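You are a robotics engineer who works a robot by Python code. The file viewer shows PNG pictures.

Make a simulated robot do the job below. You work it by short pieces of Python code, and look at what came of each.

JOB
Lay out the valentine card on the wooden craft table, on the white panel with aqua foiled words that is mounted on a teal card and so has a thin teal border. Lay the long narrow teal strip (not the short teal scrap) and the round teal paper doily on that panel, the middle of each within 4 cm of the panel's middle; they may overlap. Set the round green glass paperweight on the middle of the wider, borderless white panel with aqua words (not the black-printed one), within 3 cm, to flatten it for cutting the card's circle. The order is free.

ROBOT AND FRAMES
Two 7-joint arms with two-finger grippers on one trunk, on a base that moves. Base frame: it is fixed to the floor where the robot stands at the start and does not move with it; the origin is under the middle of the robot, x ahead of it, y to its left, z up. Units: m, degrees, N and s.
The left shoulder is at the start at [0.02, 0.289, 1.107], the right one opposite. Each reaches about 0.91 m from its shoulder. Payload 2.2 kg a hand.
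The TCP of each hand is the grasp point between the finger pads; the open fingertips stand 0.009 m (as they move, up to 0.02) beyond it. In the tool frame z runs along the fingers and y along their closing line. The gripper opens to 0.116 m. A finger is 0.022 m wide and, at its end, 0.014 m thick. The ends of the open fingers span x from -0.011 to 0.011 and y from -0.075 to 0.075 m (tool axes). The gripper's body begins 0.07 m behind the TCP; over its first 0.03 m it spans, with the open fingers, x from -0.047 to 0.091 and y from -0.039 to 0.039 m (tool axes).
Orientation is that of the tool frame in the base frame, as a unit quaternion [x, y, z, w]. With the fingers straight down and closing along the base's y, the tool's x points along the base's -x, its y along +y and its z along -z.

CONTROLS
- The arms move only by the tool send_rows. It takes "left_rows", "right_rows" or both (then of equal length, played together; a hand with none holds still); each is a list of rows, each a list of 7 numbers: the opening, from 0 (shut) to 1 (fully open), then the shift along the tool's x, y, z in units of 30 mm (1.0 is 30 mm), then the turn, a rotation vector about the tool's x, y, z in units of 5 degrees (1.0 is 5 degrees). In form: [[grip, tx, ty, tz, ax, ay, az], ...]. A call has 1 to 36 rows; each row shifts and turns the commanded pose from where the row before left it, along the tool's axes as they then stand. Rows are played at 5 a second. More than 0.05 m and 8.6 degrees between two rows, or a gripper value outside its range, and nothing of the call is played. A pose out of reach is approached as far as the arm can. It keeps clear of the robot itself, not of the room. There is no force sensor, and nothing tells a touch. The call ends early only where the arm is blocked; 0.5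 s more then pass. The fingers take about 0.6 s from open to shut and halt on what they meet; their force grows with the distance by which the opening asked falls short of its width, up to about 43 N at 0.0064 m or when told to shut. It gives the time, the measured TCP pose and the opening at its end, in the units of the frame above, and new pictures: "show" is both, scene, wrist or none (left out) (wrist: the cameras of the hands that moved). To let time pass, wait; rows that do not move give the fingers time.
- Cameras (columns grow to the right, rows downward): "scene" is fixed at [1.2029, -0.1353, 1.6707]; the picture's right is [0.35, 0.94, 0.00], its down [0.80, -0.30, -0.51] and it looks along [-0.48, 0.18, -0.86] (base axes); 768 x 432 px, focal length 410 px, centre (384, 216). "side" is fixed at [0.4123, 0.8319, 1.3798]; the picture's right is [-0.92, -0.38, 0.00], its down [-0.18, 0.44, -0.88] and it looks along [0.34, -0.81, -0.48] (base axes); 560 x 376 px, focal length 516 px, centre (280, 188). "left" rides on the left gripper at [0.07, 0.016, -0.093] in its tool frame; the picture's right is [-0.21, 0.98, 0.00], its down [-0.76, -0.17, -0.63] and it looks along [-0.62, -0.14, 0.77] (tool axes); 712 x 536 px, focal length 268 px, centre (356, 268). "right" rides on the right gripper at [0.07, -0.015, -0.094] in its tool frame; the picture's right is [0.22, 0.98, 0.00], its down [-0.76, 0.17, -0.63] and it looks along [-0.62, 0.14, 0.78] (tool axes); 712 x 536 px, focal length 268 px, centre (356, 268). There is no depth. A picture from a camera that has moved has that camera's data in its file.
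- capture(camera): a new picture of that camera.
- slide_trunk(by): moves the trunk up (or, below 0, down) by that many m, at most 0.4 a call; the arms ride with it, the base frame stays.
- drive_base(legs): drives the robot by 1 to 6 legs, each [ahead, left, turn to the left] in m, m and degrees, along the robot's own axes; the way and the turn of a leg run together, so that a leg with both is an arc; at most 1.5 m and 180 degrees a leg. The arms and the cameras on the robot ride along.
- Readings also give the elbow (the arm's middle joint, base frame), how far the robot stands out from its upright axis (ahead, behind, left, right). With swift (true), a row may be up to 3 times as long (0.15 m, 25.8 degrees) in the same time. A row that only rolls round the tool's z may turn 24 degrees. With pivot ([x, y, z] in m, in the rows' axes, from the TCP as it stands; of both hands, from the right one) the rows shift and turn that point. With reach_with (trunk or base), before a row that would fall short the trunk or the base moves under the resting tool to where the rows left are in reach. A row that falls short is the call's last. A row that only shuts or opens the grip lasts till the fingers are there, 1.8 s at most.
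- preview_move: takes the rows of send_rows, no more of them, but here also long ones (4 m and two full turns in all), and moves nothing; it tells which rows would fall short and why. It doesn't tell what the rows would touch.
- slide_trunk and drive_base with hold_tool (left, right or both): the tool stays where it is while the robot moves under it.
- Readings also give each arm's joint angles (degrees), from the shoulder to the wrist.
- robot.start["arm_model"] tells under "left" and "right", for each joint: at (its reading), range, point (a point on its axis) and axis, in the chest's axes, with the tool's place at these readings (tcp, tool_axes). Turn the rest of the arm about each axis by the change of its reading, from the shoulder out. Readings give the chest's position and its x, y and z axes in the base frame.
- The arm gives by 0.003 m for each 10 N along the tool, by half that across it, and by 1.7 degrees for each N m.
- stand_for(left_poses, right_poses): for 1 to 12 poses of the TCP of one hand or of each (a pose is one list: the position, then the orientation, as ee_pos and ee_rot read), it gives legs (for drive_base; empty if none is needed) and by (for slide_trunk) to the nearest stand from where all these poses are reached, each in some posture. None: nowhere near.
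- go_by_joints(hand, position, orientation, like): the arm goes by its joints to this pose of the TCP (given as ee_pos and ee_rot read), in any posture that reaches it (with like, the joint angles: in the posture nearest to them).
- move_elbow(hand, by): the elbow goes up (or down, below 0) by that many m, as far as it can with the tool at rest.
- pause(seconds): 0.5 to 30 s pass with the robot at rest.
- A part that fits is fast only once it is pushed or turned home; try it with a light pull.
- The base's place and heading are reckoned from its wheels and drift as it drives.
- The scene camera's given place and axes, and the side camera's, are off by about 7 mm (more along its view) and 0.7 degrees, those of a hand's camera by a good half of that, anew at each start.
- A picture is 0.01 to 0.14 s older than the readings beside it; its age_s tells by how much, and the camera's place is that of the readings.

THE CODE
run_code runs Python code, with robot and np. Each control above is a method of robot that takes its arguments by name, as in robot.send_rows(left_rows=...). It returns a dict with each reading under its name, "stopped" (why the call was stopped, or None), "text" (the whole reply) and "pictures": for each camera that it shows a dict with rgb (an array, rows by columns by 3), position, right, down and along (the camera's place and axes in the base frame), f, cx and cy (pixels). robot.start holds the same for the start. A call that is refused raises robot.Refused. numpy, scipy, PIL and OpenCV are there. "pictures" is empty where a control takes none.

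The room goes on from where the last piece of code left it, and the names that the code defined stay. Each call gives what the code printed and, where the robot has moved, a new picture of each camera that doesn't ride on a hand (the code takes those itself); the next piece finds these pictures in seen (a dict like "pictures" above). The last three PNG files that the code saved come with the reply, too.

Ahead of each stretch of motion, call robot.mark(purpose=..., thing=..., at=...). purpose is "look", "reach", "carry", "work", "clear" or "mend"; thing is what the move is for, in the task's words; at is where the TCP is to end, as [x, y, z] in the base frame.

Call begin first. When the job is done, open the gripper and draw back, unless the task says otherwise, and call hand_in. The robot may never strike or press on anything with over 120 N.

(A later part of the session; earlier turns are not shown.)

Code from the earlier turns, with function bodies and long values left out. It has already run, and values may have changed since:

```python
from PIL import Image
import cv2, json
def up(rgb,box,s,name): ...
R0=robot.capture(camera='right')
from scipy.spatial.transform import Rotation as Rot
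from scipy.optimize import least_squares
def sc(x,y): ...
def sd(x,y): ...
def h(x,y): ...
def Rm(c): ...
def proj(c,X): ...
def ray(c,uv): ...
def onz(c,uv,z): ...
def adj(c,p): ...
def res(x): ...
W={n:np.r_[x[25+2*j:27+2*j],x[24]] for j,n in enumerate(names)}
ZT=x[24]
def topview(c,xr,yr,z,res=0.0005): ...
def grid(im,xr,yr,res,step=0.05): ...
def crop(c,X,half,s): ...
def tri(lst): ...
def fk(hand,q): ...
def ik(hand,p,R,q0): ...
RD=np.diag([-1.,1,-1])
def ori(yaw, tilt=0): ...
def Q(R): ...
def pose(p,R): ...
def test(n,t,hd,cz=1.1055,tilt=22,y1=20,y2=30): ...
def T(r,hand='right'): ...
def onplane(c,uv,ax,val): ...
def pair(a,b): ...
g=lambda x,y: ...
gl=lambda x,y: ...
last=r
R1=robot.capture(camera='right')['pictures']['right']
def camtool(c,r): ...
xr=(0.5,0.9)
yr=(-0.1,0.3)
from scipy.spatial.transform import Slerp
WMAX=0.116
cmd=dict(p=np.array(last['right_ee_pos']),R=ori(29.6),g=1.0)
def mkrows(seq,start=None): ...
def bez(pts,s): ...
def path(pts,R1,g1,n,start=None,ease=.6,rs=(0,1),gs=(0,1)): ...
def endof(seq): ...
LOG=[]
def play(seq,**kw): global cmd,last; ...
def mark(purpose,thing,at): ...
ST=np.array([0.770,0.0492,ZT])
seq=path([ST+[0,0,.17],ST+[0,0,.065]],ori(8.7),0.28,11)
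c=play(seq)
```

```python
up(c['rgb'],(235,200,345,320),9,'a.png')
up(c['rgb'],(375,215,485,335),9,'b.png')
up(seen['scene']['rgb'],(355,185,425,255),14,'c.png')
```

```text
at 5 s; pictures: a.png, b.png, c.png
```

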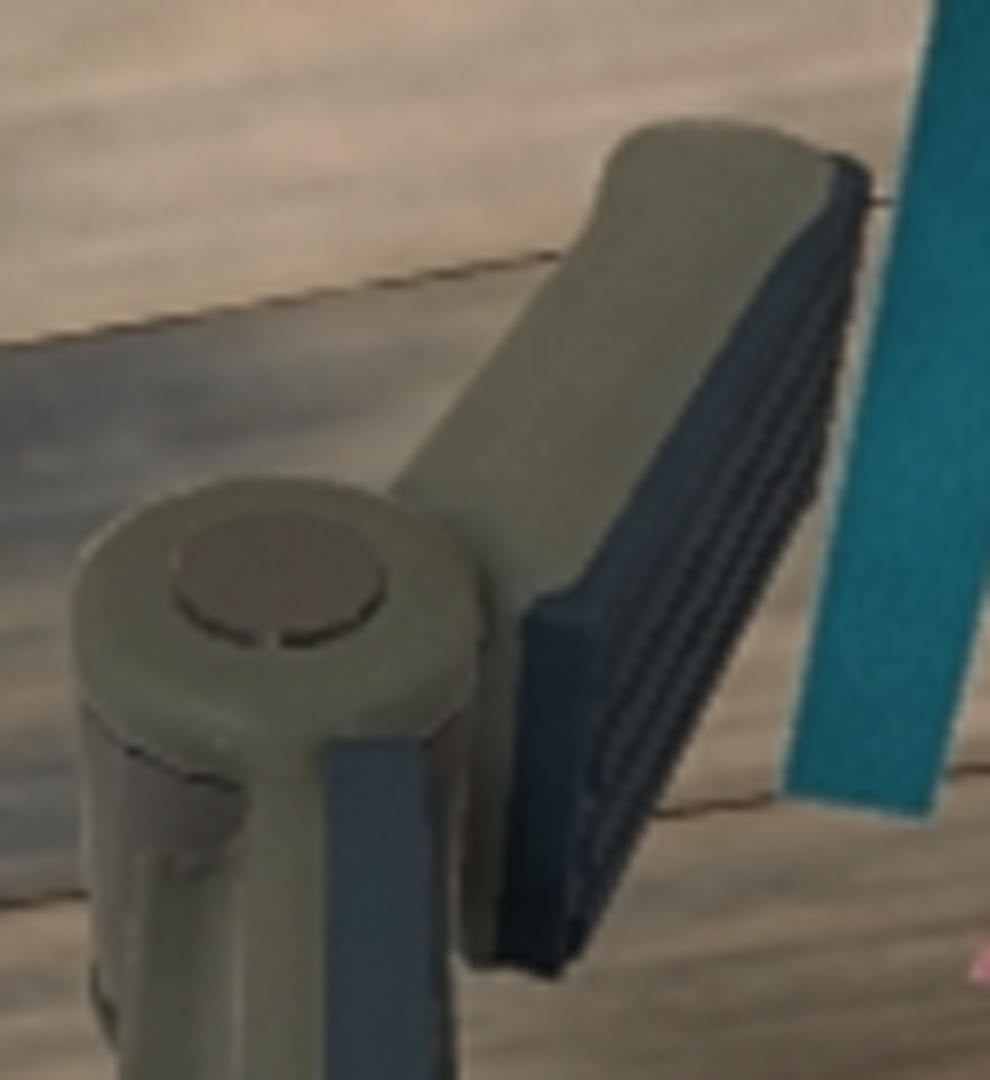

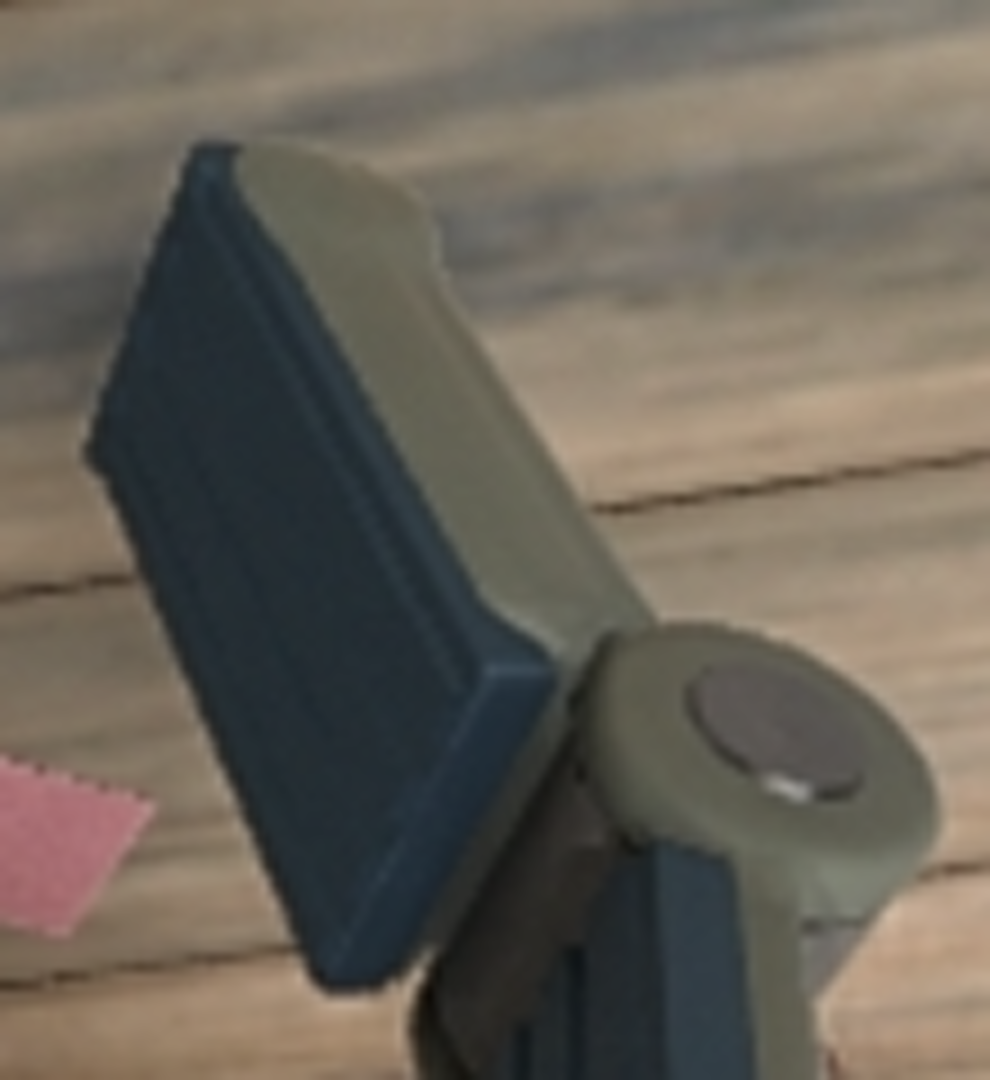

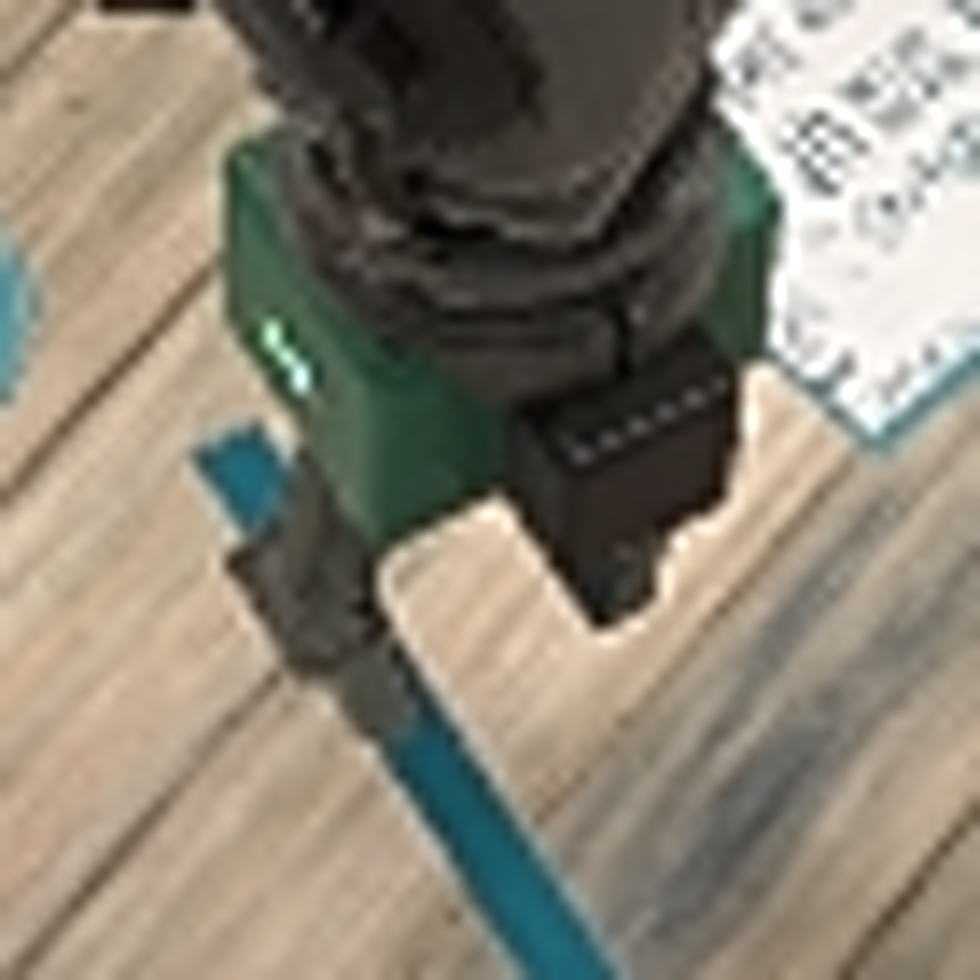

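```python
camT=dict(position=np.array([0.0695,-0.0162,-0.0935]),right=np.array([.2134,.9769,-.0008]),down=np.array([-.7573,.1649,-.6318]),along=np.array([-.6171,.1354,.775]),f=268.,cx=356.,cy=268.)
def sideview(rgb,xx,yr=(-.08,.08),zr=(-.07,.03),res=0.00012):
    ys=np.arange(yr[0],yr[1],res);zs=np.arange(zr[0],zr[1],res)
    Z,Y=np.meshgrid(zs,ys,indexing='ij')
    uv=proj(camT,np.stack([np.full_like(Z,xx),Y,Z],-1))-.5
    im=cv2.remap(np.ascontiguousarray(rgb),uv[...,0].astype('f4'),uv[...,1].astype('f4'),cv2.INTER_CUBIC)
    im=np.clip(im*1.4,0,255).astype('u1')
    for zz in np.arange(np.ceil(zr[0]/.005)*.005,zr[1],.005):
        r=int(round((zz-zr[0])/res));im[r:r+1,::6]=(255,255,0);cv2.putText(im,'%.0f'%(zz*1000),(2,r-2),0,.4,(255,0,0))
    for yy in np.arange(np.ceil(yr[0]/.01)*.01,yr[1],.01):
        r=int(round((yy-yr[0])/res));im[::6,r:r+1]=(255,255,0);cv2.putText(im,'%.0f'%(yy*1000),(r+2,12),0,.4,(255,0,0))
    return im
Image.fromarray(sideview(c['rgb'],.0105,(-.05,.05),(-.05,.03),.00008)).save('a.png')
Image.fromarray(sideview(R1['rgb'],.0105)).save('b.png')
ga=lambda x,y:np.array([235+x/9,200+y/9]);gb=lambda x,y:np.array([375+x/9,215+y/9])
print(pair(gb(195,148),gb(85,455)),pair(gb(488,672),gb(322,975)),pair(ga(868,175),ga(815,495)),pair(ga(595,625),ga(565,965)))
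pts=dict(a=(745,58),b=(804,76),c=(677,582),d=(644,577),F=(314,220),C=(1017,402),B=(1338,397),scrap=(1290,527))
for n,uv in pts.items(): print(n,onz(c,h(*uv),ZT).round(4))
for n,u1,u2 in [('a',(505,285),(745,58)),('b',(524,294),(804,76)),('F',(342,268),(314,220)),('C',(601,420),(1017,402)),('B',(712,457),(1338,397))]:
    print(n,tri([(R1,h(*u1)),(c,h(*u2))]))
```

```text
(array([0.0102, 0.016 , 0.0125]), array([ 0.1,  0. , -0.1, -0. ])) (array([ 0.0097,  0.0239, -0.0236]), array([-0.1, -0.1,  0.1,  0.1])) (array([ 0.01  , -0.0142,  0.0125]), array([ 0.3,  0. , -0.3, -0.1])) (array([ 0.0095, -0.0218, -0.0238]), array([ 0.5,  0.1, -0.6, -0.1]))
a [0.6917 0.0253 0.7665]
b [0.6897 0.0391 0.7665]
c [0.852  0.0631 0.7665]
d [0.8541 0.0494 0.7665]
F [ 0.761  -0.0673  0.7665]
C [0.7367 0.1401 0.7665]
B [0.6985 0.2358 0.7665]
scrap [0.7408 0.2745 0.7665]
a (array([0.69177909, 0.02743289, 0.75929733]), [array([-0.93, -1.19]), array([3.24, 3.25])])
b (array([0.68942226, 0.04177264, 0.75543821]), [array([-0.57, -0.93]), array([2.03, 2.57])])
F (array([ 0.75967332, -0.06579492,  0.76737123]), [array([-0.89,  0.11]), array([ 2.11, -1.16])])
C (array([0.7395577 , 0.14927261, 0.75441507]), [array([ 0.04, -0.17]), array([0.02, 0.37])])
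B (array([0.69894441, 0.24843963, 0.75765962]), [array([ 0.12, -0.44]), array([-0.09,  1.2 ])])
at 5 s; pictures: a.png, b.png
```

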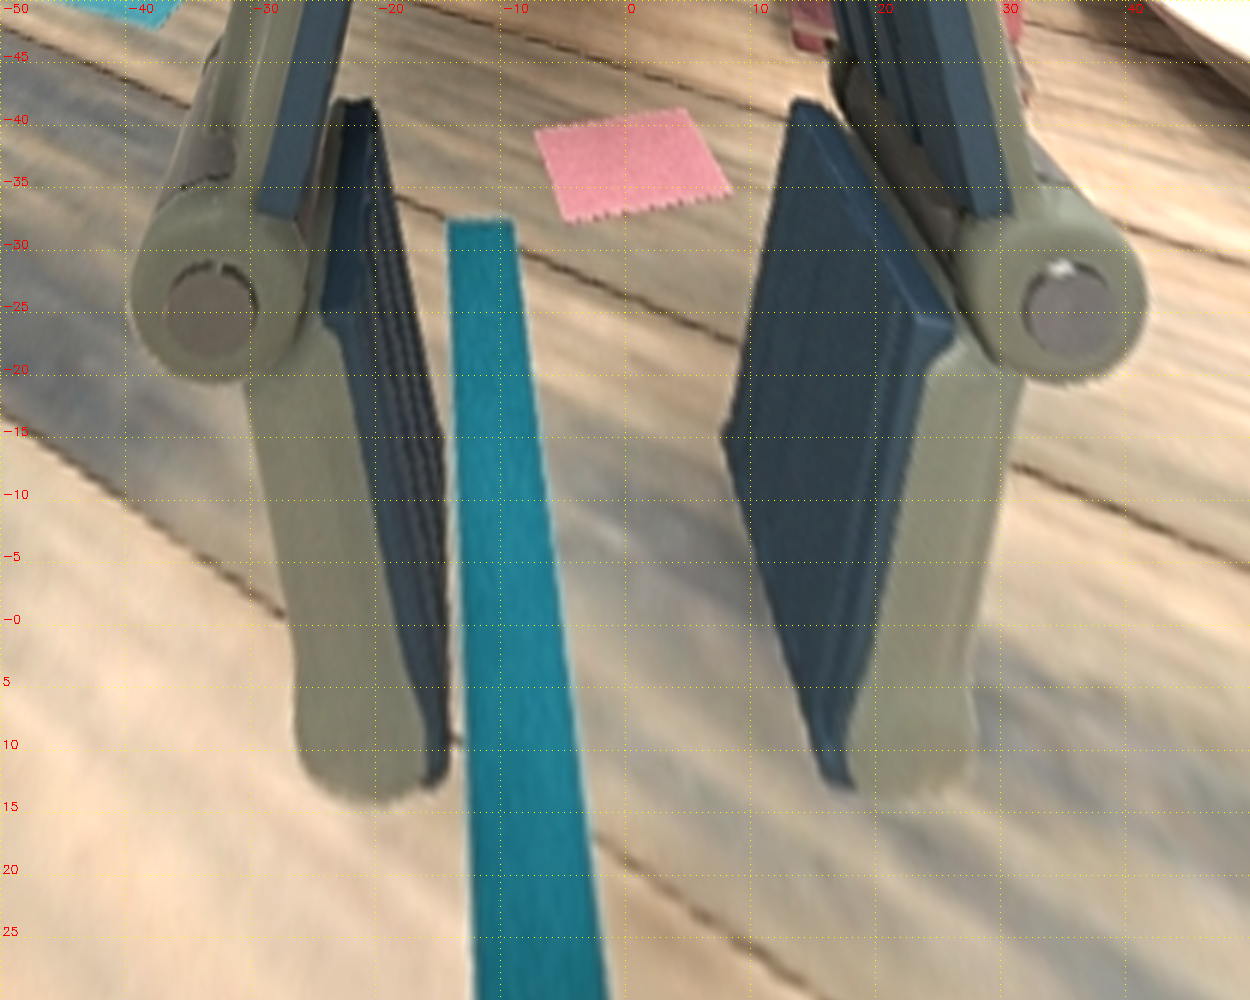

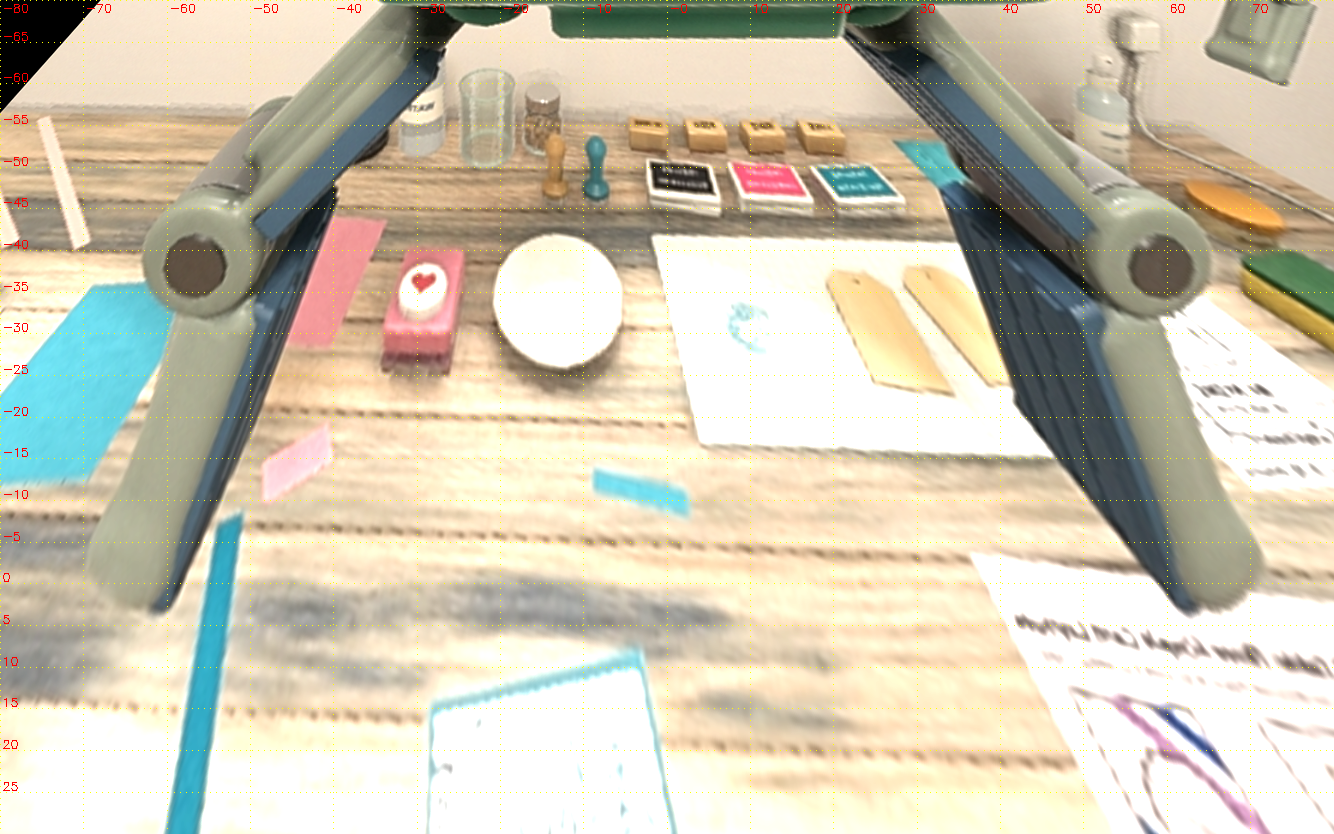

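```python
def tile(rgb,boxes,s):
    return np.hstack([cv2.resize(np.ascontiguousarray(rgb[y:y+n,x:x+n]),None,fx=s,fy=s,interpolation=cv2.INTER_LANCZOS4) for x,y,n in boxes])
im=np.vstack([tile(c['rgb'],[(495,170,40),(135,90,40),(360,15,40)],12),tile(c['rgb'],[(315,260,40),(345,285,40),(680,265,32+0)][:2]+[(665,270,40)],12)])
Image.fromarray(im).save('a.png')
u,v=proj(R1,[0.6366,-0.0211,ZT]).astype(int)
up(R1['rgb'],(u-40,v-40,u+40,v+40),12,'b.png')
```

```text
at 5 s; pictures: a.png, b.png
```

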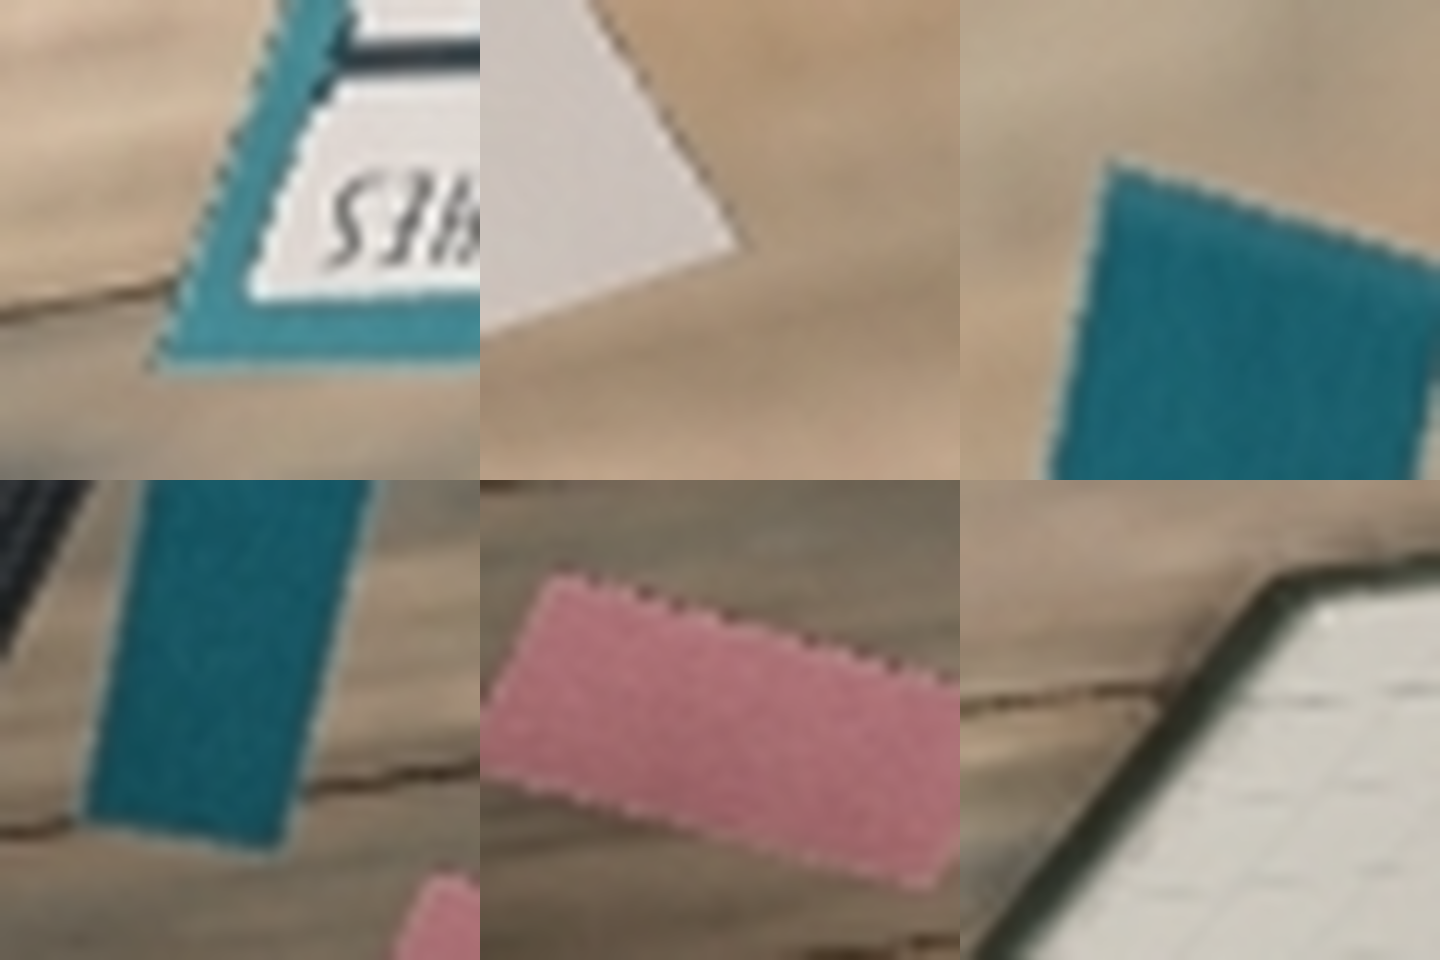

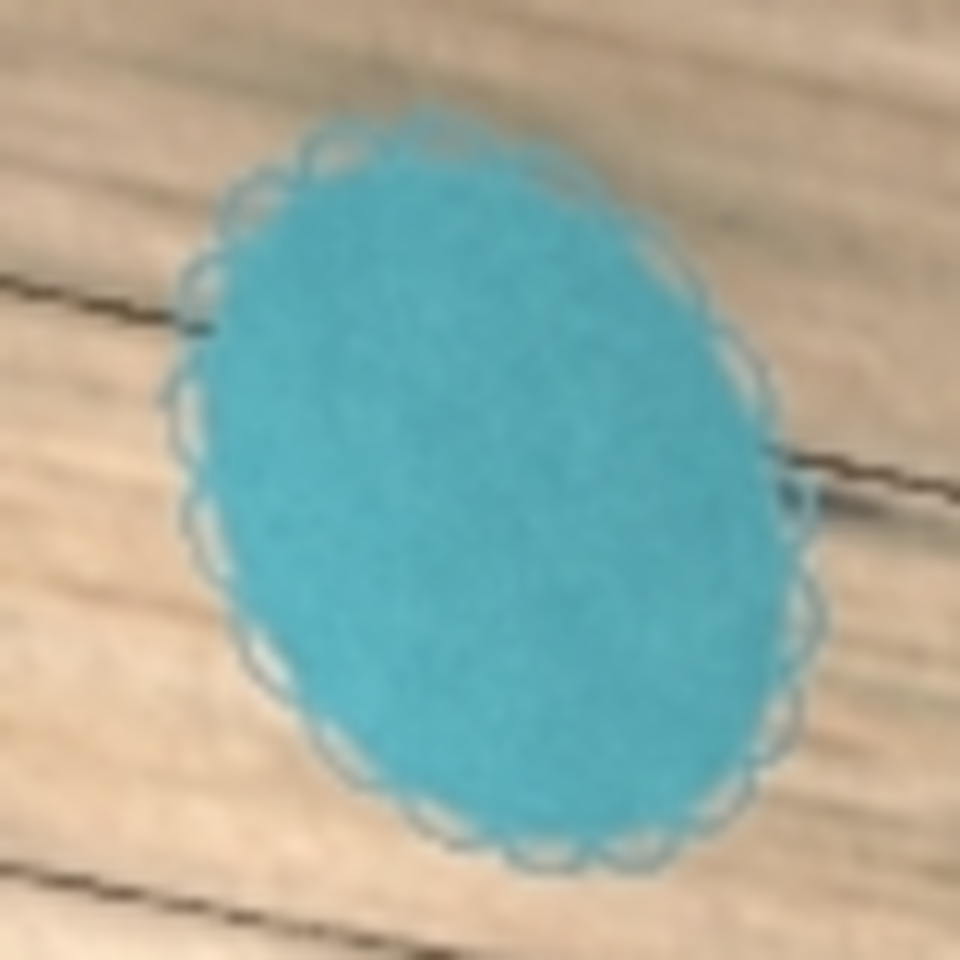

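```python
# features on the table plane, matched through top views
def handmask(c):
    m=np.full((536,712),255,np.uint8)
    m[385:,:]=0
    return m
def gray(im): return cv2.cvtColor(im,cv2.COLOR_RGB2GRAY).astype('f4')
def hp(g,s=12): return cv2.GaussianBlur(g,(0,0),1.0)-cv2.GaussianBlur(g,(0,0),s)
def warp(c,xr,yr,z,res,mask):
    xs=xr[1]-res*np.arange(int((xr[1]-xr[0])/res));ys=yr[1]-res*np.arange(int((yr[1]-yr[0])/res))
    X,Y=np.meshgrid(xs,ys,indexing='ij');Pw=np.stack([X,Y,np.full_like(X,z)],-1)
    uv=proj(c,Pw)-0.5;dep=(Pw-c['position'])@c['along']
    u,v=uv[...,0].astype('f4'),uv[...,1].astype('f4')
    return cv2.remap(gray(c['rgb']),u,v,cv2.INTER_CUBIC),(cv2.remap(mask,u,v,cv2.INTER_NEAREST)>0)&(dep>0)
def fmask(polys):
    m=np.full((536,712),255,np.uint8);m[385:]=0
    for p in polys: cv2.fillPoly(m,[np.array(p,np.int32)],0)
    return m
Mopen=fmask([[(175,200),(225,200),(225,315),(260,370),(260,400),(190,400),(128,300),(135,262),(168,255)],[(490,255),(528,265),(535,315),(565,335),(520,400),(460,400),(470,285)]])
M32=fmask([[(298,208),(338,212),(330,270),(295,320),(292,400),(235,400),(238,255),(275,245)],[(393,225),(430,232),(450,278),(485,292),(485,400),(410,400),(378,265)]])
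def match(c1,m1,c2,m2,xr,yr,z,res=0.0008,win=24,srch=16,minc=.75):
    a,ma=warp(c1,xr,yr,z,res,m1);b,mb=warp(c2,xr,yr,z,res,m2);a=hp(a);b=hp(b);out=[]
    ev=cv2.cornerMinEigenVal(cv2.GaussianBlur(a,(0,0),1.5),win)
    k=2*(win+2)+1;ok=cv2.erode((ma&mb).astype('u1'),np.ones((k,k),np.uint8),borderValue=0)
    ok[:win+srch+1]=0;ok[-win-srch-1:]=0;ok[:,:win+srch+1]=0;ok[:,-win-srch-1:]=0
    pts=cv2.goodFeaturesToTrack(cv2.GaussianBlur(a,(0,0),1.5),150,0.004,win*.8,mask=ok,blockSize=win)
    if pts is None: return out
    for x,y in pts[:,0].astype(int):
        t=a[y-win:y+win+1,x-win:x+win+1];s=b[y-win-srch:y+win+srch+1,x-win-srch:x+win+srch+1]
        r=cv2.matchTemplate(s,t,cv2.TM_CCOEFF_NORMED);j,i=np.unravel_index(r.argmax(),r.shape)
        if r.max()<minc or not(0<i<2*srch and 0<j<2*srch): continue
        gx=(r[j,i+1]-r[j,i-1])/2;gy=(r[j+1,i]-r[j-1,i])/2
        H=np.array([[r[j,i+1]-2*r[j,i]+r[j,i-1],(r[j+1,i+1]-r[j+1,i-1]-r[j-1,i+1]+r[j-1,i-1])/4],[0,r[j+1,i]-2*r[j,i]+r[j-1,i]]]);H[1,0]=H[0,1]
        if np.linalg.eigvalsh(-H)[0]<0.004: continue
        d=-np.linalg.solve(H,[gx,gy]);x2=x+i-srch+d[0];y2=y+j-srch+d[1]
        out.append((proj(c1,[xr[1]-y*res,yr[1]-x*res,z]),proj(c2,[xr[1]-y2*res,yr[1]-x2*res,z])))
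    return out
c2=c
mt=match(R1,Mopen,c2,M32,(0.62,0.92),(-0.2,0.33),0.762,res=0.0007,win=18,srch=18);print(len(mt))
R0c=R0['pictures']['right']
mt0=match(R1,Mopen,R0c,Mopen,(0.4,0.9),(-0.25,0.6),0.764,res=0.0012,win=14,srch=12);print(len(mt0))
for a,b in mt[::3]: print(onz(R1,a,.762).round(3),((onz(c2,b,.762)-onz(R1,a,.762))*1000).round(1))
```

```text
99
131
[0.72  0.146 0.762] [ 0.7 -4.8  0. ]
[0.662 0.175 0.762] [ 1.2 -5.1  0. ]
[0.681 0.123 0.762] [ 1.2 -4.8  0. ]
[0.72  0.053 0.762] [ 0.9 -4.2  0. ]
[0.678 0.197 0.762] [ 0.9 -5.2  0. ]
[0.681 0.216 0.762] [ 1.1 -5.3  0. ]
[ 0.771 -0.103  0.762] [ 0.6 -3.1  0. ]
[0.684 0.155 0.762] [ 0.9 -5.   0. ]
[ 0.782 -0.107  0.762] [ 0.6 -3.1  0. ]
[ 0.874 -0.112  0.762] [ 0.3 -3.5  0. ]
[0.689 0.135 0.762] [ 1.  -4.9  0. ]
[0.773 0.193 0.762] [ 0.2 -5.   0. ]
[0.722 0.027 0.762] [ 1.3 -4.5  0. ]
[0.668 0.113 0.762] [ 2.5 -4.3  0. ]
[0.88  0.099 0.762] [-0.1 -4.2  0. ]
[0.691 0.21  0.762] [ 0.8 -5.2  0. ]
[0.8   0.3   0.762] [-0.9 -3.8  0. ]
[ 0.786 -0.045  0.762] [ 0.1 -3.   0. ]
[ 0.777 -0.035  0.762] [ 0.2 -3.1  0. ]
[ 0.765 -0.017  0.762] [ 0.9 -4.1  0. ]
[ 0.835 -0.127  0.762] [ 0.  -2.9  0. ]
[0.837 0.229 0.762] [-0.1 -5.5  0. ]
[0.762 0.091 0.762] [ 0.6 -4.8  0. ]
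[ 0.811 -0.018  0.762] [ 0.2 -4.   0. ]
[ 0.853 -0.137  0.762] [-0.  -2.8  0. ]
[ 0.811 -0.035  0.762] [ 0.4 -3.9  0. ]
[ 0.844 -0.07   0.762] [ 0.1 -3.6  0. ]
[ 0.809 -0.084  0.762] [ 0.7 -3.9  0. ]
[0.787 0.151 0.762] [ 0.5 -5.3  0. ]
[ 0.806 -0.053  0.762] [ 0.6 -4.   0. ]
[0.764 0.167 0.762] [ 0.6 -5.4  0. ]
[0.807 0.206 0.762] [-0.1 -4.7  0. ]
[ 0.894 -0.054  0.762] [-0.1 -4.   0. ]
at 5 s; pictures: none, as the robot has not moved
```

```python
def mount(c,m,e=np.zeros(6)):
    # m: shift (tool axes) and turn (tool axes) of the camera; e: per-picture error in base axes
    Rt=Rm(c)@Rm(camT).T
    R=Rot.from_rotvec(e[3:]).as_matrix()@Rt@Rot.from_rotvec(m[3:]).as_matrix()@Rm(camT)
    o=dict(c);o['position']=c['position']+Rt@m[:3]+e[:3];o['right'],o['down'],o['along']=R.T;return o
def camTm(m):
    o=dict(camT);o['position']=camT['position']+m[:3];o['right'],o['down'],o['along']=(Rot.from_rotvec(m[3:]).as_matrix()@Rm(camT)).T;return o
def onzs(c,uv,z):
    uv=np.asarray(uv,float);d=np.c_[(uv[:,0]-c['cx'])/c['f'],(uv[:,1]-c['cy'])/c['f'],np.ones(len(uv))]@Rm(c).T
    return c['position']+d*((z-c['position'][2])/d[:,2])[:,None]
FP=[(g(280,100),g(173,260),gl(478,90),gl(503,300)),(g(315,378),g(183,545),gl(455,400),gl(490,615)),(gb(195,148),gb(85,455),ga(868,175),ga(815,495)),(gb(488,672),gb(322,975),ga(595,625),ga(565,965))]
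A1,B1=[np.array(v) for v in zip(*mt)];A0,B0=[np.array(v) for v in zip(*mt0)]
def res(x):
    m=x[:6];z=x[6];e=x[7:25].reshape(3,6);fp=x[25:].reshape(4,3)
    k0,k1,k2=[mount(cc,m,ee) for cc,ee in zip((R0c,R1,c2),e)]
    r=[((proj(k1,onzs(k2,B1,z))-A1)/.4).ravel(),((proj(k0,onzs(k1,A0,z))-B0)/.4).ravel()]
    ct=camTm(m)
    for (hw,y,zz),o in zip(fp,FP):
        r.append(((proj(ct,np.array([[hw,y,zz],[-hw,y,zz],[hw,-y,zz],[-hw,-y,zz]]))-np.array(o))/.6).ravel())
    r.append([(fp[2,1]*2-.0317)/.002,(fp[0,2]-.008)/.0015,(fp[0,0]-.0106)/.0005])
    r+=[m[:3]/.0028,m[3:]/np.radians(.28)]
    for i,ee in enumerate(e):
        r+=[ee[:3]/([.004,.004,.001] if i==0 else .001),ee[3:]/np.radians([.12,.12,.5] if i==0 else .12)]
    return np.concatenate(r)
x0=np.r_[np.zeros(6),.762,np.zeros(18),[.01,.06,.002,.01,.048,-.033,.01,.015,.0125,.01,.023,-.024]]
o=least_squares(res,x0,loss='soft_l1',x_scale=.001);x=o.x;cov=np.linalg.inv(o.jac.T@o.jac);sdv=np.sqrt(np.diag(cov))
print('mount',x[:3].round(4),np.degrees(x[3:6]).round(2),sdv[:3].round(4),np.degrees(sdv[3:6]).round(2));print('z',x[6],sdv[6],'rms',np.sqrt(np.mean(o.fun**2)))
for ee in x[7:25].reshape(3,6): print(ee[:3].round(4),np.degrees(ee[3:]).round(2))
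print(x[25:].reshape(4,3).round(4))
MM=x[:6];Z2=x[6];EE=x[7:25].reshape(3,6);K0,K1,K2=[mount(cc,MM,ee) for cc,ee in zip((R0c,R1,c2),EE)];CT=camTm(MM)
for n,uv in pts.items(): print(n,onz(K2,h(*uv),Z2).round(4))
for uv in[(740,33),(1000,100),(1420,202)]: print('edge',onz(K1,h(*uv),Z2).round(4))
for uv in[(445,532),(800,402),(1420,236)]: print('edge0',onz(K0,h(*uv),Z2).round(4))
for n,uv in dict(A=(773,309),B=(712,457),C=(601,420),D=(643,260),doily=(474,167),r1=(764,237)).items(): print(n,onz(K1,h(*uv),Z2).round(4))
print('tcp by camera',K2['position']-(Rm(K2)@Rm(CT).T)@CT['position'],Rot.from_matrix(cmd['R'].T@Rm(K2)@Rm(CT).T).as_rotvec(degrees=True))
```

```text
mount [ 0.002  -0.0011  0.0003] [0.16 0.36 0.18] [0.0015 0.0005 0.0021] [0.08 0.13 0.11]
z 0.759546592738022 0.0027190612260799365 rms 0.5381567718344182
[-0.0052 -0.0018  0.0002] [ 0.03  0.17 -0.6 ]
[ 0.0006 -0.0004 -0.0002] [-0.01 -0.02 -0.02]
[-0.0003  0.0005 -0.0001] [ 0.01 -0.07  0.03]
[[ 0.0107  0.0634  0.0079]
 [ 0.0102  0.0505 -0.0284]
 [ 0.0105  0.0157  0.0173]
 [ 0.0099  0.0236 -0.0205]]
a [0.6884 0.024  0.7595]
b [0.6864 0.0384 0.7595]
c [0.8546 0.0627 0.7595]
d [0.8568 0.0485 0.7595]
F [ 0.7603 -0.0726  0.7595]
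C [0.7354 0.1429 0.7595]
B [0.696  0.242  0.7595]
scrap [0.7399 0.2815 0.7595]
edge [0.4683 0.0605 0.7595]
edge [0.381  0.2049 0.7595]
edge [0.2147 0.474  0.7595]
edge0 [ 0.7022 -0.3478  0.7595]
edge0 [ 0.4881 -0.0284  0.7595]
edge0 [0.2742 0.3728 0.7595]
A [0.5654 0.1889 0.7595]
B [0.6963 0.2418 0.7595]
C [0.7342 0.1426 0.7595]
D [0.6054 0.0919 0.7595]
doily [ 0.636  -0.0278  0.7595]
r1 [0.5349 0.1481 0.7595]
tcp by camera [0.7671364  0.04750442 0.83414708] [-0.22452542 -0.08537124  0.06533994]
at 5 s; pictures: none, as the robot has not moved
```

```python
xr=(0.35,0.9);yr=(-0.15,0.3)
Image.fromarray(np.hstack([grid(topview(K1,xr,yr,Z2,0.0006),xr,yr,0.0006),grid(topview(K0,xr,yr,Z2,0.0006),xr,yr,0.0006)])).save('a.png')
def ori3(yaw,roll=0,pitch=0):
    # roll>0: fingers swing toward the hand's left (+y); pitch>0: fingers swing forward
    return (Rot.from_euler('z',yaw,degrees=True)*Rot.from_euler('x',roll,degrees=True)*Rot.from_euler('y',-pitch,degrees=True)).as_matrix()@RD
YS=8.3;uS=np.array([np.cos(np.radians(YS)),np.sin(np.radians(YS)),0]);vS=np.array([-uS[1],uS[0],0])
SC=np.array([0.7715,0.0434,Z2]);SE=np.array([0.508,0.046,Z2])
TIPL=np.array([0,.0634,.0085]);TIPC=np.array([0,0,.016])
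Rdr=ori3(YS,-3);print(Rdr@TIPL,Rdr@(TIPL*[1,-1,1]))
Rpi=ori3(YS,72);print(Rpi)
PBc=np.array([0.6503,0.1663,Z2])
keys=[(SC-Rdr@TIPL,Rdr,1),(SE-Rdr@TIPL,Rdr,1),(SE-.068*uS-.07*vS+[0,0,.05],ori3(YS,45),.5),(SE-.068*uS-Rpi@TIPC,Rpi,.3),(SE-.068*uS-Rpi@TIPC+[0,0,.05],Rpi,0),(PBc-.068*uS+[0,0,.03],ori3(15,20),0)]
def longrows(keys,start=None):
    s=start or cmd;p,R=s['p'],s['R'];rows=[]
    for (p2,R2,g) in keys:
        rows.append([float(g)]+[float(v) for v in R.T@(p2-p)/.03]+[float(v) for v in np.degrees(Rot.from_matrix(R.T@R2).as_rotvec())/5]);p,R=p2,R2
    return rows
print(robot.preview_move(right_rows=longrows(keys))['text'])
def iktrace(keys,q=None,n=6,start=None):
    Rc=np.array(last['chest axes']).T;cp=np.array(last['chest position']);q=np.array(last['right_joint angles']) if q is None else q
    s=start or cmd;p,R=s['p'],s['R']
    for (p2,R2,g) in keys:
        sl=Slerp([0,1],Rot.from_matrix([R,R2]))
        for t in np.linspace(0,1,n+1)[1:]:
            q,e=ik('right',Rc.T@(p+(p2-p)*t-cp),Rc.T@sl(t).as_matrix(),q)
        f=fk('right',q)[2];print(q.round(0),round(e,2),'elbow',(Rc@f[3]+cp).round(2),'wrist',(Rc@f[5]+cp).round(2));p,R=p2,R2
iktrace(keys)
```

```text
[-0.00907542  0.06220976 -0.01180645] [ 0.00920386 -0.06309015 -0.00517025]
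[[-0.98952579 -0.04460852 -0.13729091]
 [-0.1443562   0.30578029  0.94109495]
 [ 0.          0.95105652 -0.30901699]]
right hand would fall short: row 3, 4, 5, 6 (row 3: joint 4 at its end (1 is at the shoulder); short by 0.071 m and 43.0 degrees; another posture of the arm reaches the last pose; with reach_with the robot looks for a place from which the rows are in reach)
[122.   9.  -1.  98. -16. -26.  28.] 0.0 elbow [ 0.63 -0.09  1.27] wrist [ 0.78 -0.01  0.98]
[131. -15.   9. 140.  -5.   9.  43.] 0.0 elbow [0.52 0.03 1.31] wrist [ 0.52 -0.01  0.98]
[ 97. -22. -33. 143. -66.  99.  72.] 61.61 elbow [0.57 0.08 1.12] wrist [ 0.53 -0.18  0.91]
[ 86. -15. -19. 137. -63. 114.  56.] 0.0 elbow [0.59 0.05 1.05] wrist [ 0.47 -0.17  0.83]
[ 93. -14. -20. 143. -68. 114.  56.] 9.8 elbow [0.6  0.05 1.09] wrist [ 0.48 -0.17  0.87]
[131. -22.   4. 118. -86.  27. 124.] 0.0 elbow [0.5  0.06 1.3 ] wrist [0.6  0.09 0.98]
at 5 s; pictures: scene, side, a.png
```

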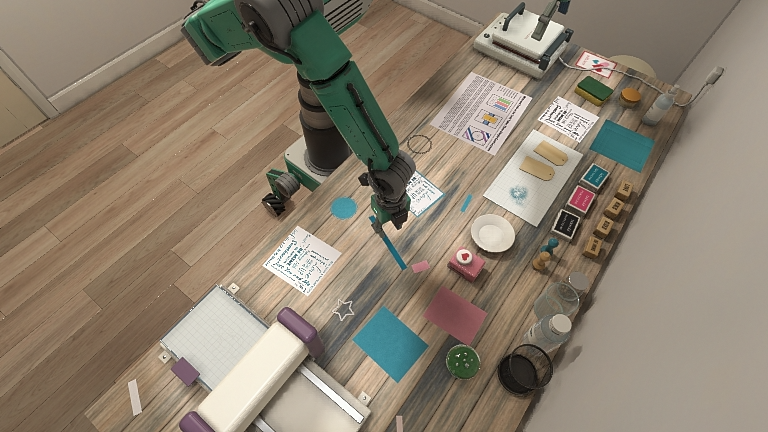

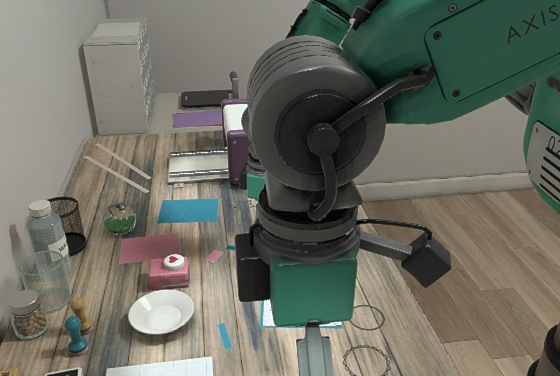

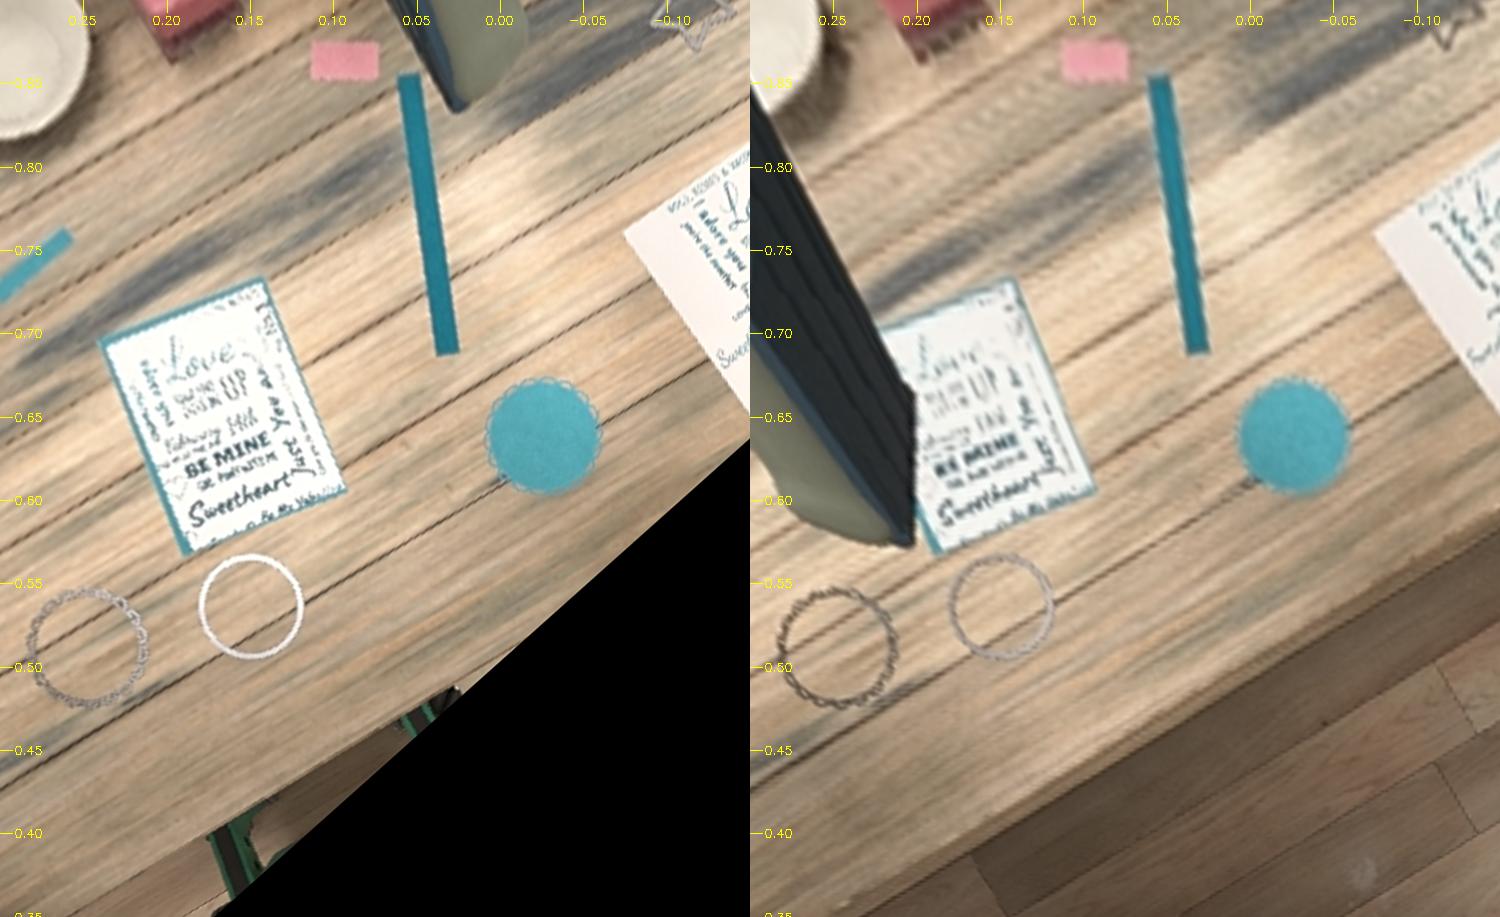

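```python
def iktrace(keys,hand='right',dz=0,q=None,n=6,start=None,dxy=(0,0)):
    Rc=np.array(last['chest axes']).T;cp=np.array(last['chest position'])+[dxy[0],dxy[1],dz];q=np.array(last[hand+'_joint angles']) if q is None else q
    s=start or cmd;p,R=s['p'],s['R']
    for (p2,R2,g) in keys:
        sl=Slerp([0,1],Rot.from_matrix([R,R2]));em=0
        for t in np.linspace(0,1,n+1)[1:]:
            q,e=ik(hand,Rc.T@(p+(p2-p)*t-cp),Rc.T@sl(t).as_matrix(),q);em=max(e,em)
        f=fk(hand,q)[2];print('  ',q.round(0),round(em,2),'elbow',(Rc@f[3]+cp).round(2),'wrist',(Rc@f[5]+cp).round(2));p,R=p2,R2
Rpi=ori3(YS,62)
keys=[(SC-Rdr@TIPL,Rdr,1),(SE-Rdr@TIPL,Rdr,1),(SE-.068*uS-.05*vS+[0,0,.04],ori3(YS,40),.5),(SE-.068*uS-Rpi@TIPC,Rpi,.3),(SE-.068*uS-Rpi@TIPC+[0,0,.05],Rpi,0),(PBc-.068*uS+[0,0,.03],ori3(15,20),0)]
for dz in(.12,.18,.23):
    print('dz',dz);iktrace(keys,dz=dz)
print('left')
cmdL=dict(p=np.array(last['left_ee_pos']),R=ori(29.6),g=1.)
for yaw,roll in((8.3,-58),(30,-62),(50,-65)):
    Rl=ori3(yaw,roll);u=np.array([np.cos(np.radians(yaw)),np.sin(np.radians(yaw)),0]);pp=np.array([.487,.04,Z2])-.06*u
    kl=[(pp-Rl@(TIPC+[0,0,.08]),Rl,.3),(pp-Rl@TIPC,Rl,.3),(pp-Rl@TIPC+[0,0,.05],Rl,0),(PBc-.068*uS+[0,0,.03],ori3(22,-20),0)]
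    print(yaw,robot.preview_move(left_rows=longrows(kl,cmdL))['text']);iktrace(kl,'left',start=cmdL)
```

```text
dz 0.12
   [105.   8.   0.  87. -16. -19.  28.] 0.0 elbow [ 0.66 -0.07  1.29] wrist [ 0.78 -0.01  0.98]
   [108. -18.   3. 128.  -2.  18.  41.] 0.0 elbow [0.56 0.07 1.3 ] wrist [ 0.52 -0.01  0.98]
   [ 94.  16.   2. 139. -44.  59.  34.] 0.0 elbow [ 0.68 -0.11  1.22] wrist [ 0.47 -0.15  0.96]
   [ 79.  21.   7. 123. -68.  67.  42.] 0.0 elbow [ 0.68 -0.15  1.13] wrist [ 0.47 -0.16  0.86]
   [ 87.  22.   5. 132. -67.  67.  40.] 0.0 elbow [ 0.68 -0.15  1.17] wrist [ 0.47 -0.16  0.91]
   [108.  -3.  15. 108. -38.   8.  59.] 0.0 elbow [0.62 0.   1.31] wrist [0.6  0.09 0.98]
dz 0.18
   [ 96.   8.   1.  79. -16. -18.  28.] 0.0 elbow [ 0.67 -0.06  1.29] wrist [ 0.78 -0.01  0.98]
   [ 98. -19.  -0. 119.  -1.  20.  40.] 0.0 elbow [0.57 0.08 1.3 ] wrist [ 0.52 -0.01  0.98]
   [ 85.  13.   3. 129. -45.  59.  37.] 0.0 elbow [ 0.67 -0.1   1.22] wrist [ 0.47 -0.15  0.96]
   [ 71.  18.   7. 111. -69.  69.  47.] 0.0 elbow [ 0.66 -0.13  1.14] wrist [ 0.47 -0.16  0.86]
   [ 78.  19.   6. 121. -68.  69.  44.] 0.0 elbow [ 0.67 -0.13  1.18] wrist [ 0.47 -0.16  0.91]
   [ 99.  -5.  13. 100. -40.  10.  61.] 0.0 elbow [0.62 0.02 1.31] wrist [0.6  0.09 0.98]
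dz 0.23
   [ 88.   8.   2.  71. -16. -18.  28.] 0.0 elbow [ 0.66 -0.06  1.29] wrist [ 0.78 -0.01  0.98]
   [ 90. -19.  -2. 111.   0.  20.  40.] 0.0 elbow [0.57 0.07 1.3 ] wrist [ 0.52 -0.01  0.98]
   [ 78.  12.   4. 120. -46.  59.  39.] 0.0 elbow [ 0.66 -0.09  1.23] wrist [ 0.47 -0.15  0.96]
   [ 65.  15.   8. 101. -69.  69.  52.] 0.0 elbow [ 0.64 -0.13  1.16] wrist [ 0.47 -0.16  0.86]
   [ 71.  17.   7. 111. -68.  70.  48.] 0.0 elbow [ 0.66 -0.13  1.19] wrist [ 0.47 -0.16  0.91]
   [ 91.  -6.  12.  93. -43.  11.  62.] 0.0 elbow [0.62 0.02 1.31] wrist [0.6  0.09 0.98]
left
8.3 every row is in reach
   [ 94.  17.  52. 122.   4.  -2. -24.] 0.0 elbow [0.31 0.55 1.11] wrist [0.39 0.29 0.92]
   [ 85.   7.  54. 114.   4.   3. -24.] 0.0 elbow [0.35 0.5  1.06] wrist [0.4  0.22 0.88]
   [ 93.   7.  56. 119.   8.   4. -21.] 0.0 elbow [0.35 0.5  1.11] wrist [0.4  0.22 0.93]
   [121. -22.  32.  91.   3. -20.  23.] 0.0 elbow [0.38 0.32 1.25] wrist [0.56 0.22 0.98]
30 every row is in reach
   [ 83.  17.  53. 133. -15.  33.  -3.] 0.0 elbow [0.31 0.55 1.04] wrist [0.3  0.24 0.9 ]
   [ 77.   6.  56. 121. -14.  33.  -2.] 0.0 elbow [0.34 0.49 1.01] wrist [0.34 0.18 0.86]
   [ 84.   5.  58. 126.  -7.  35.  -2.] 0.0 elbow [0.35 0.49 1.05] wrist [0.34 0.18 0.91]
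   [121. -22.  32.  91.   3. -20.  23.] 0.0 elbow [0.38 0.32 1.25] wrist [0.56 0.22 0.98]
50 every row is in reach
   [ 93. -15.  39. 136. -18.  78.  35.] 2.28 elbow [0.4  0.38 1.1 ] wrist [0.24 0.17 0.89]
   [ 90. -20.  41. 121. -15.  69.  36.] 0.0 elbow [0.4  0.34 1.08] wrist [0.29 0.12 0.85]
   [ 97. -18.  47. 127. -10.  69.  34.] 0.0 elbow [0.4  0.35 1.13] wrist [0.29 0.12 0.9 ]
   [119. -20.  34.  91.  -6. -20.  30.] 0.0 elbow [0.38 0.33 1.25] wrist [0.56 0.22 0.98]
at 5 s; pictures: scene, side
```

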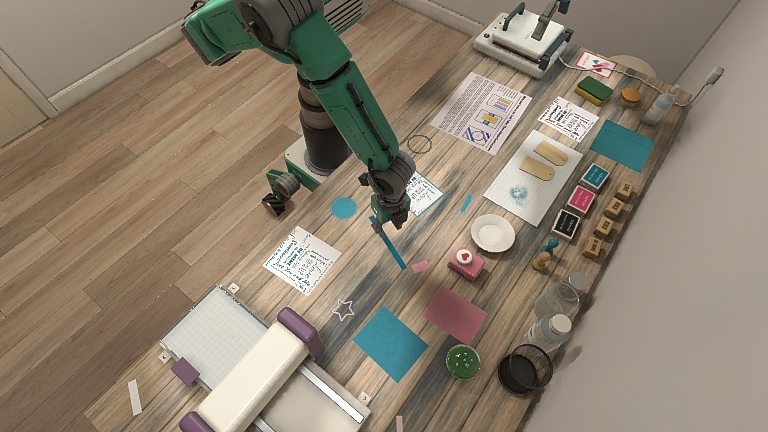

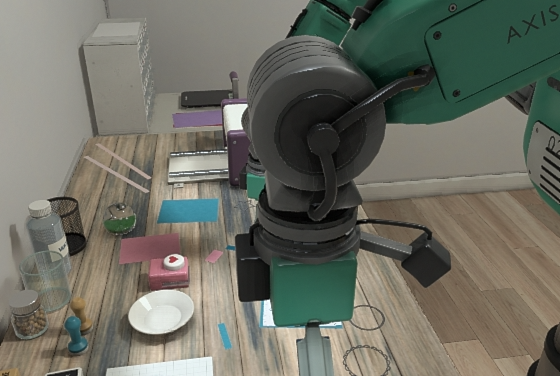

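```python
def tcp_of(K,CT_=None):
    CT_=CT_ or CT;R=Rm(K)@Rm(CT_).T;return K['position']-R@CT_['position'],R
OFF=tcp_of(K2)[0]-cmd['p'];print(OFF)
tgt=SC-Rdr@TIPL+[0,0,.012]-OFF
mark('reach','long narrow teal strip',SC-Rdr@TIPL)
seq=path([tgt+[0,0,.03],tgt],Rdr,1.0,5,gs=(0,.6))
c3=play(seq);up(c3['rgb'],(0,0,712,536),2,'a.png')
K3=mount(c3,MM);p,R=tcp_of(K3);print('tcp',p,'tip',p+R@TIPL,'other',p+R@(TIPL*[1,-1,1]))
```

```text
[-0.0028636  -0.00169558  0.0026642 ]
t 7.2 stopped None cmd [ 0.7834 -0.0171  0.7807] meas [ 0.7797 -0.019   0.7824] drot [-0.03  0.22  0.15] w 0.1146 asked 0.116
  q [124.4, 8.9, -1.2, 99.5, -15.7, -26.1, 27.6] fk [ 0.4967 -0.359  -0.3194] chest [0.1694, 0.0467, 1.105]
tcp [ 0.78040217 -0.01909308  0.78084761] tip [0.77133051 0.04310107 0.76904904] other [ 0.78955969 -0.08217494  0.77567504]
at 7 s; pictures: scene, side, a.png
```

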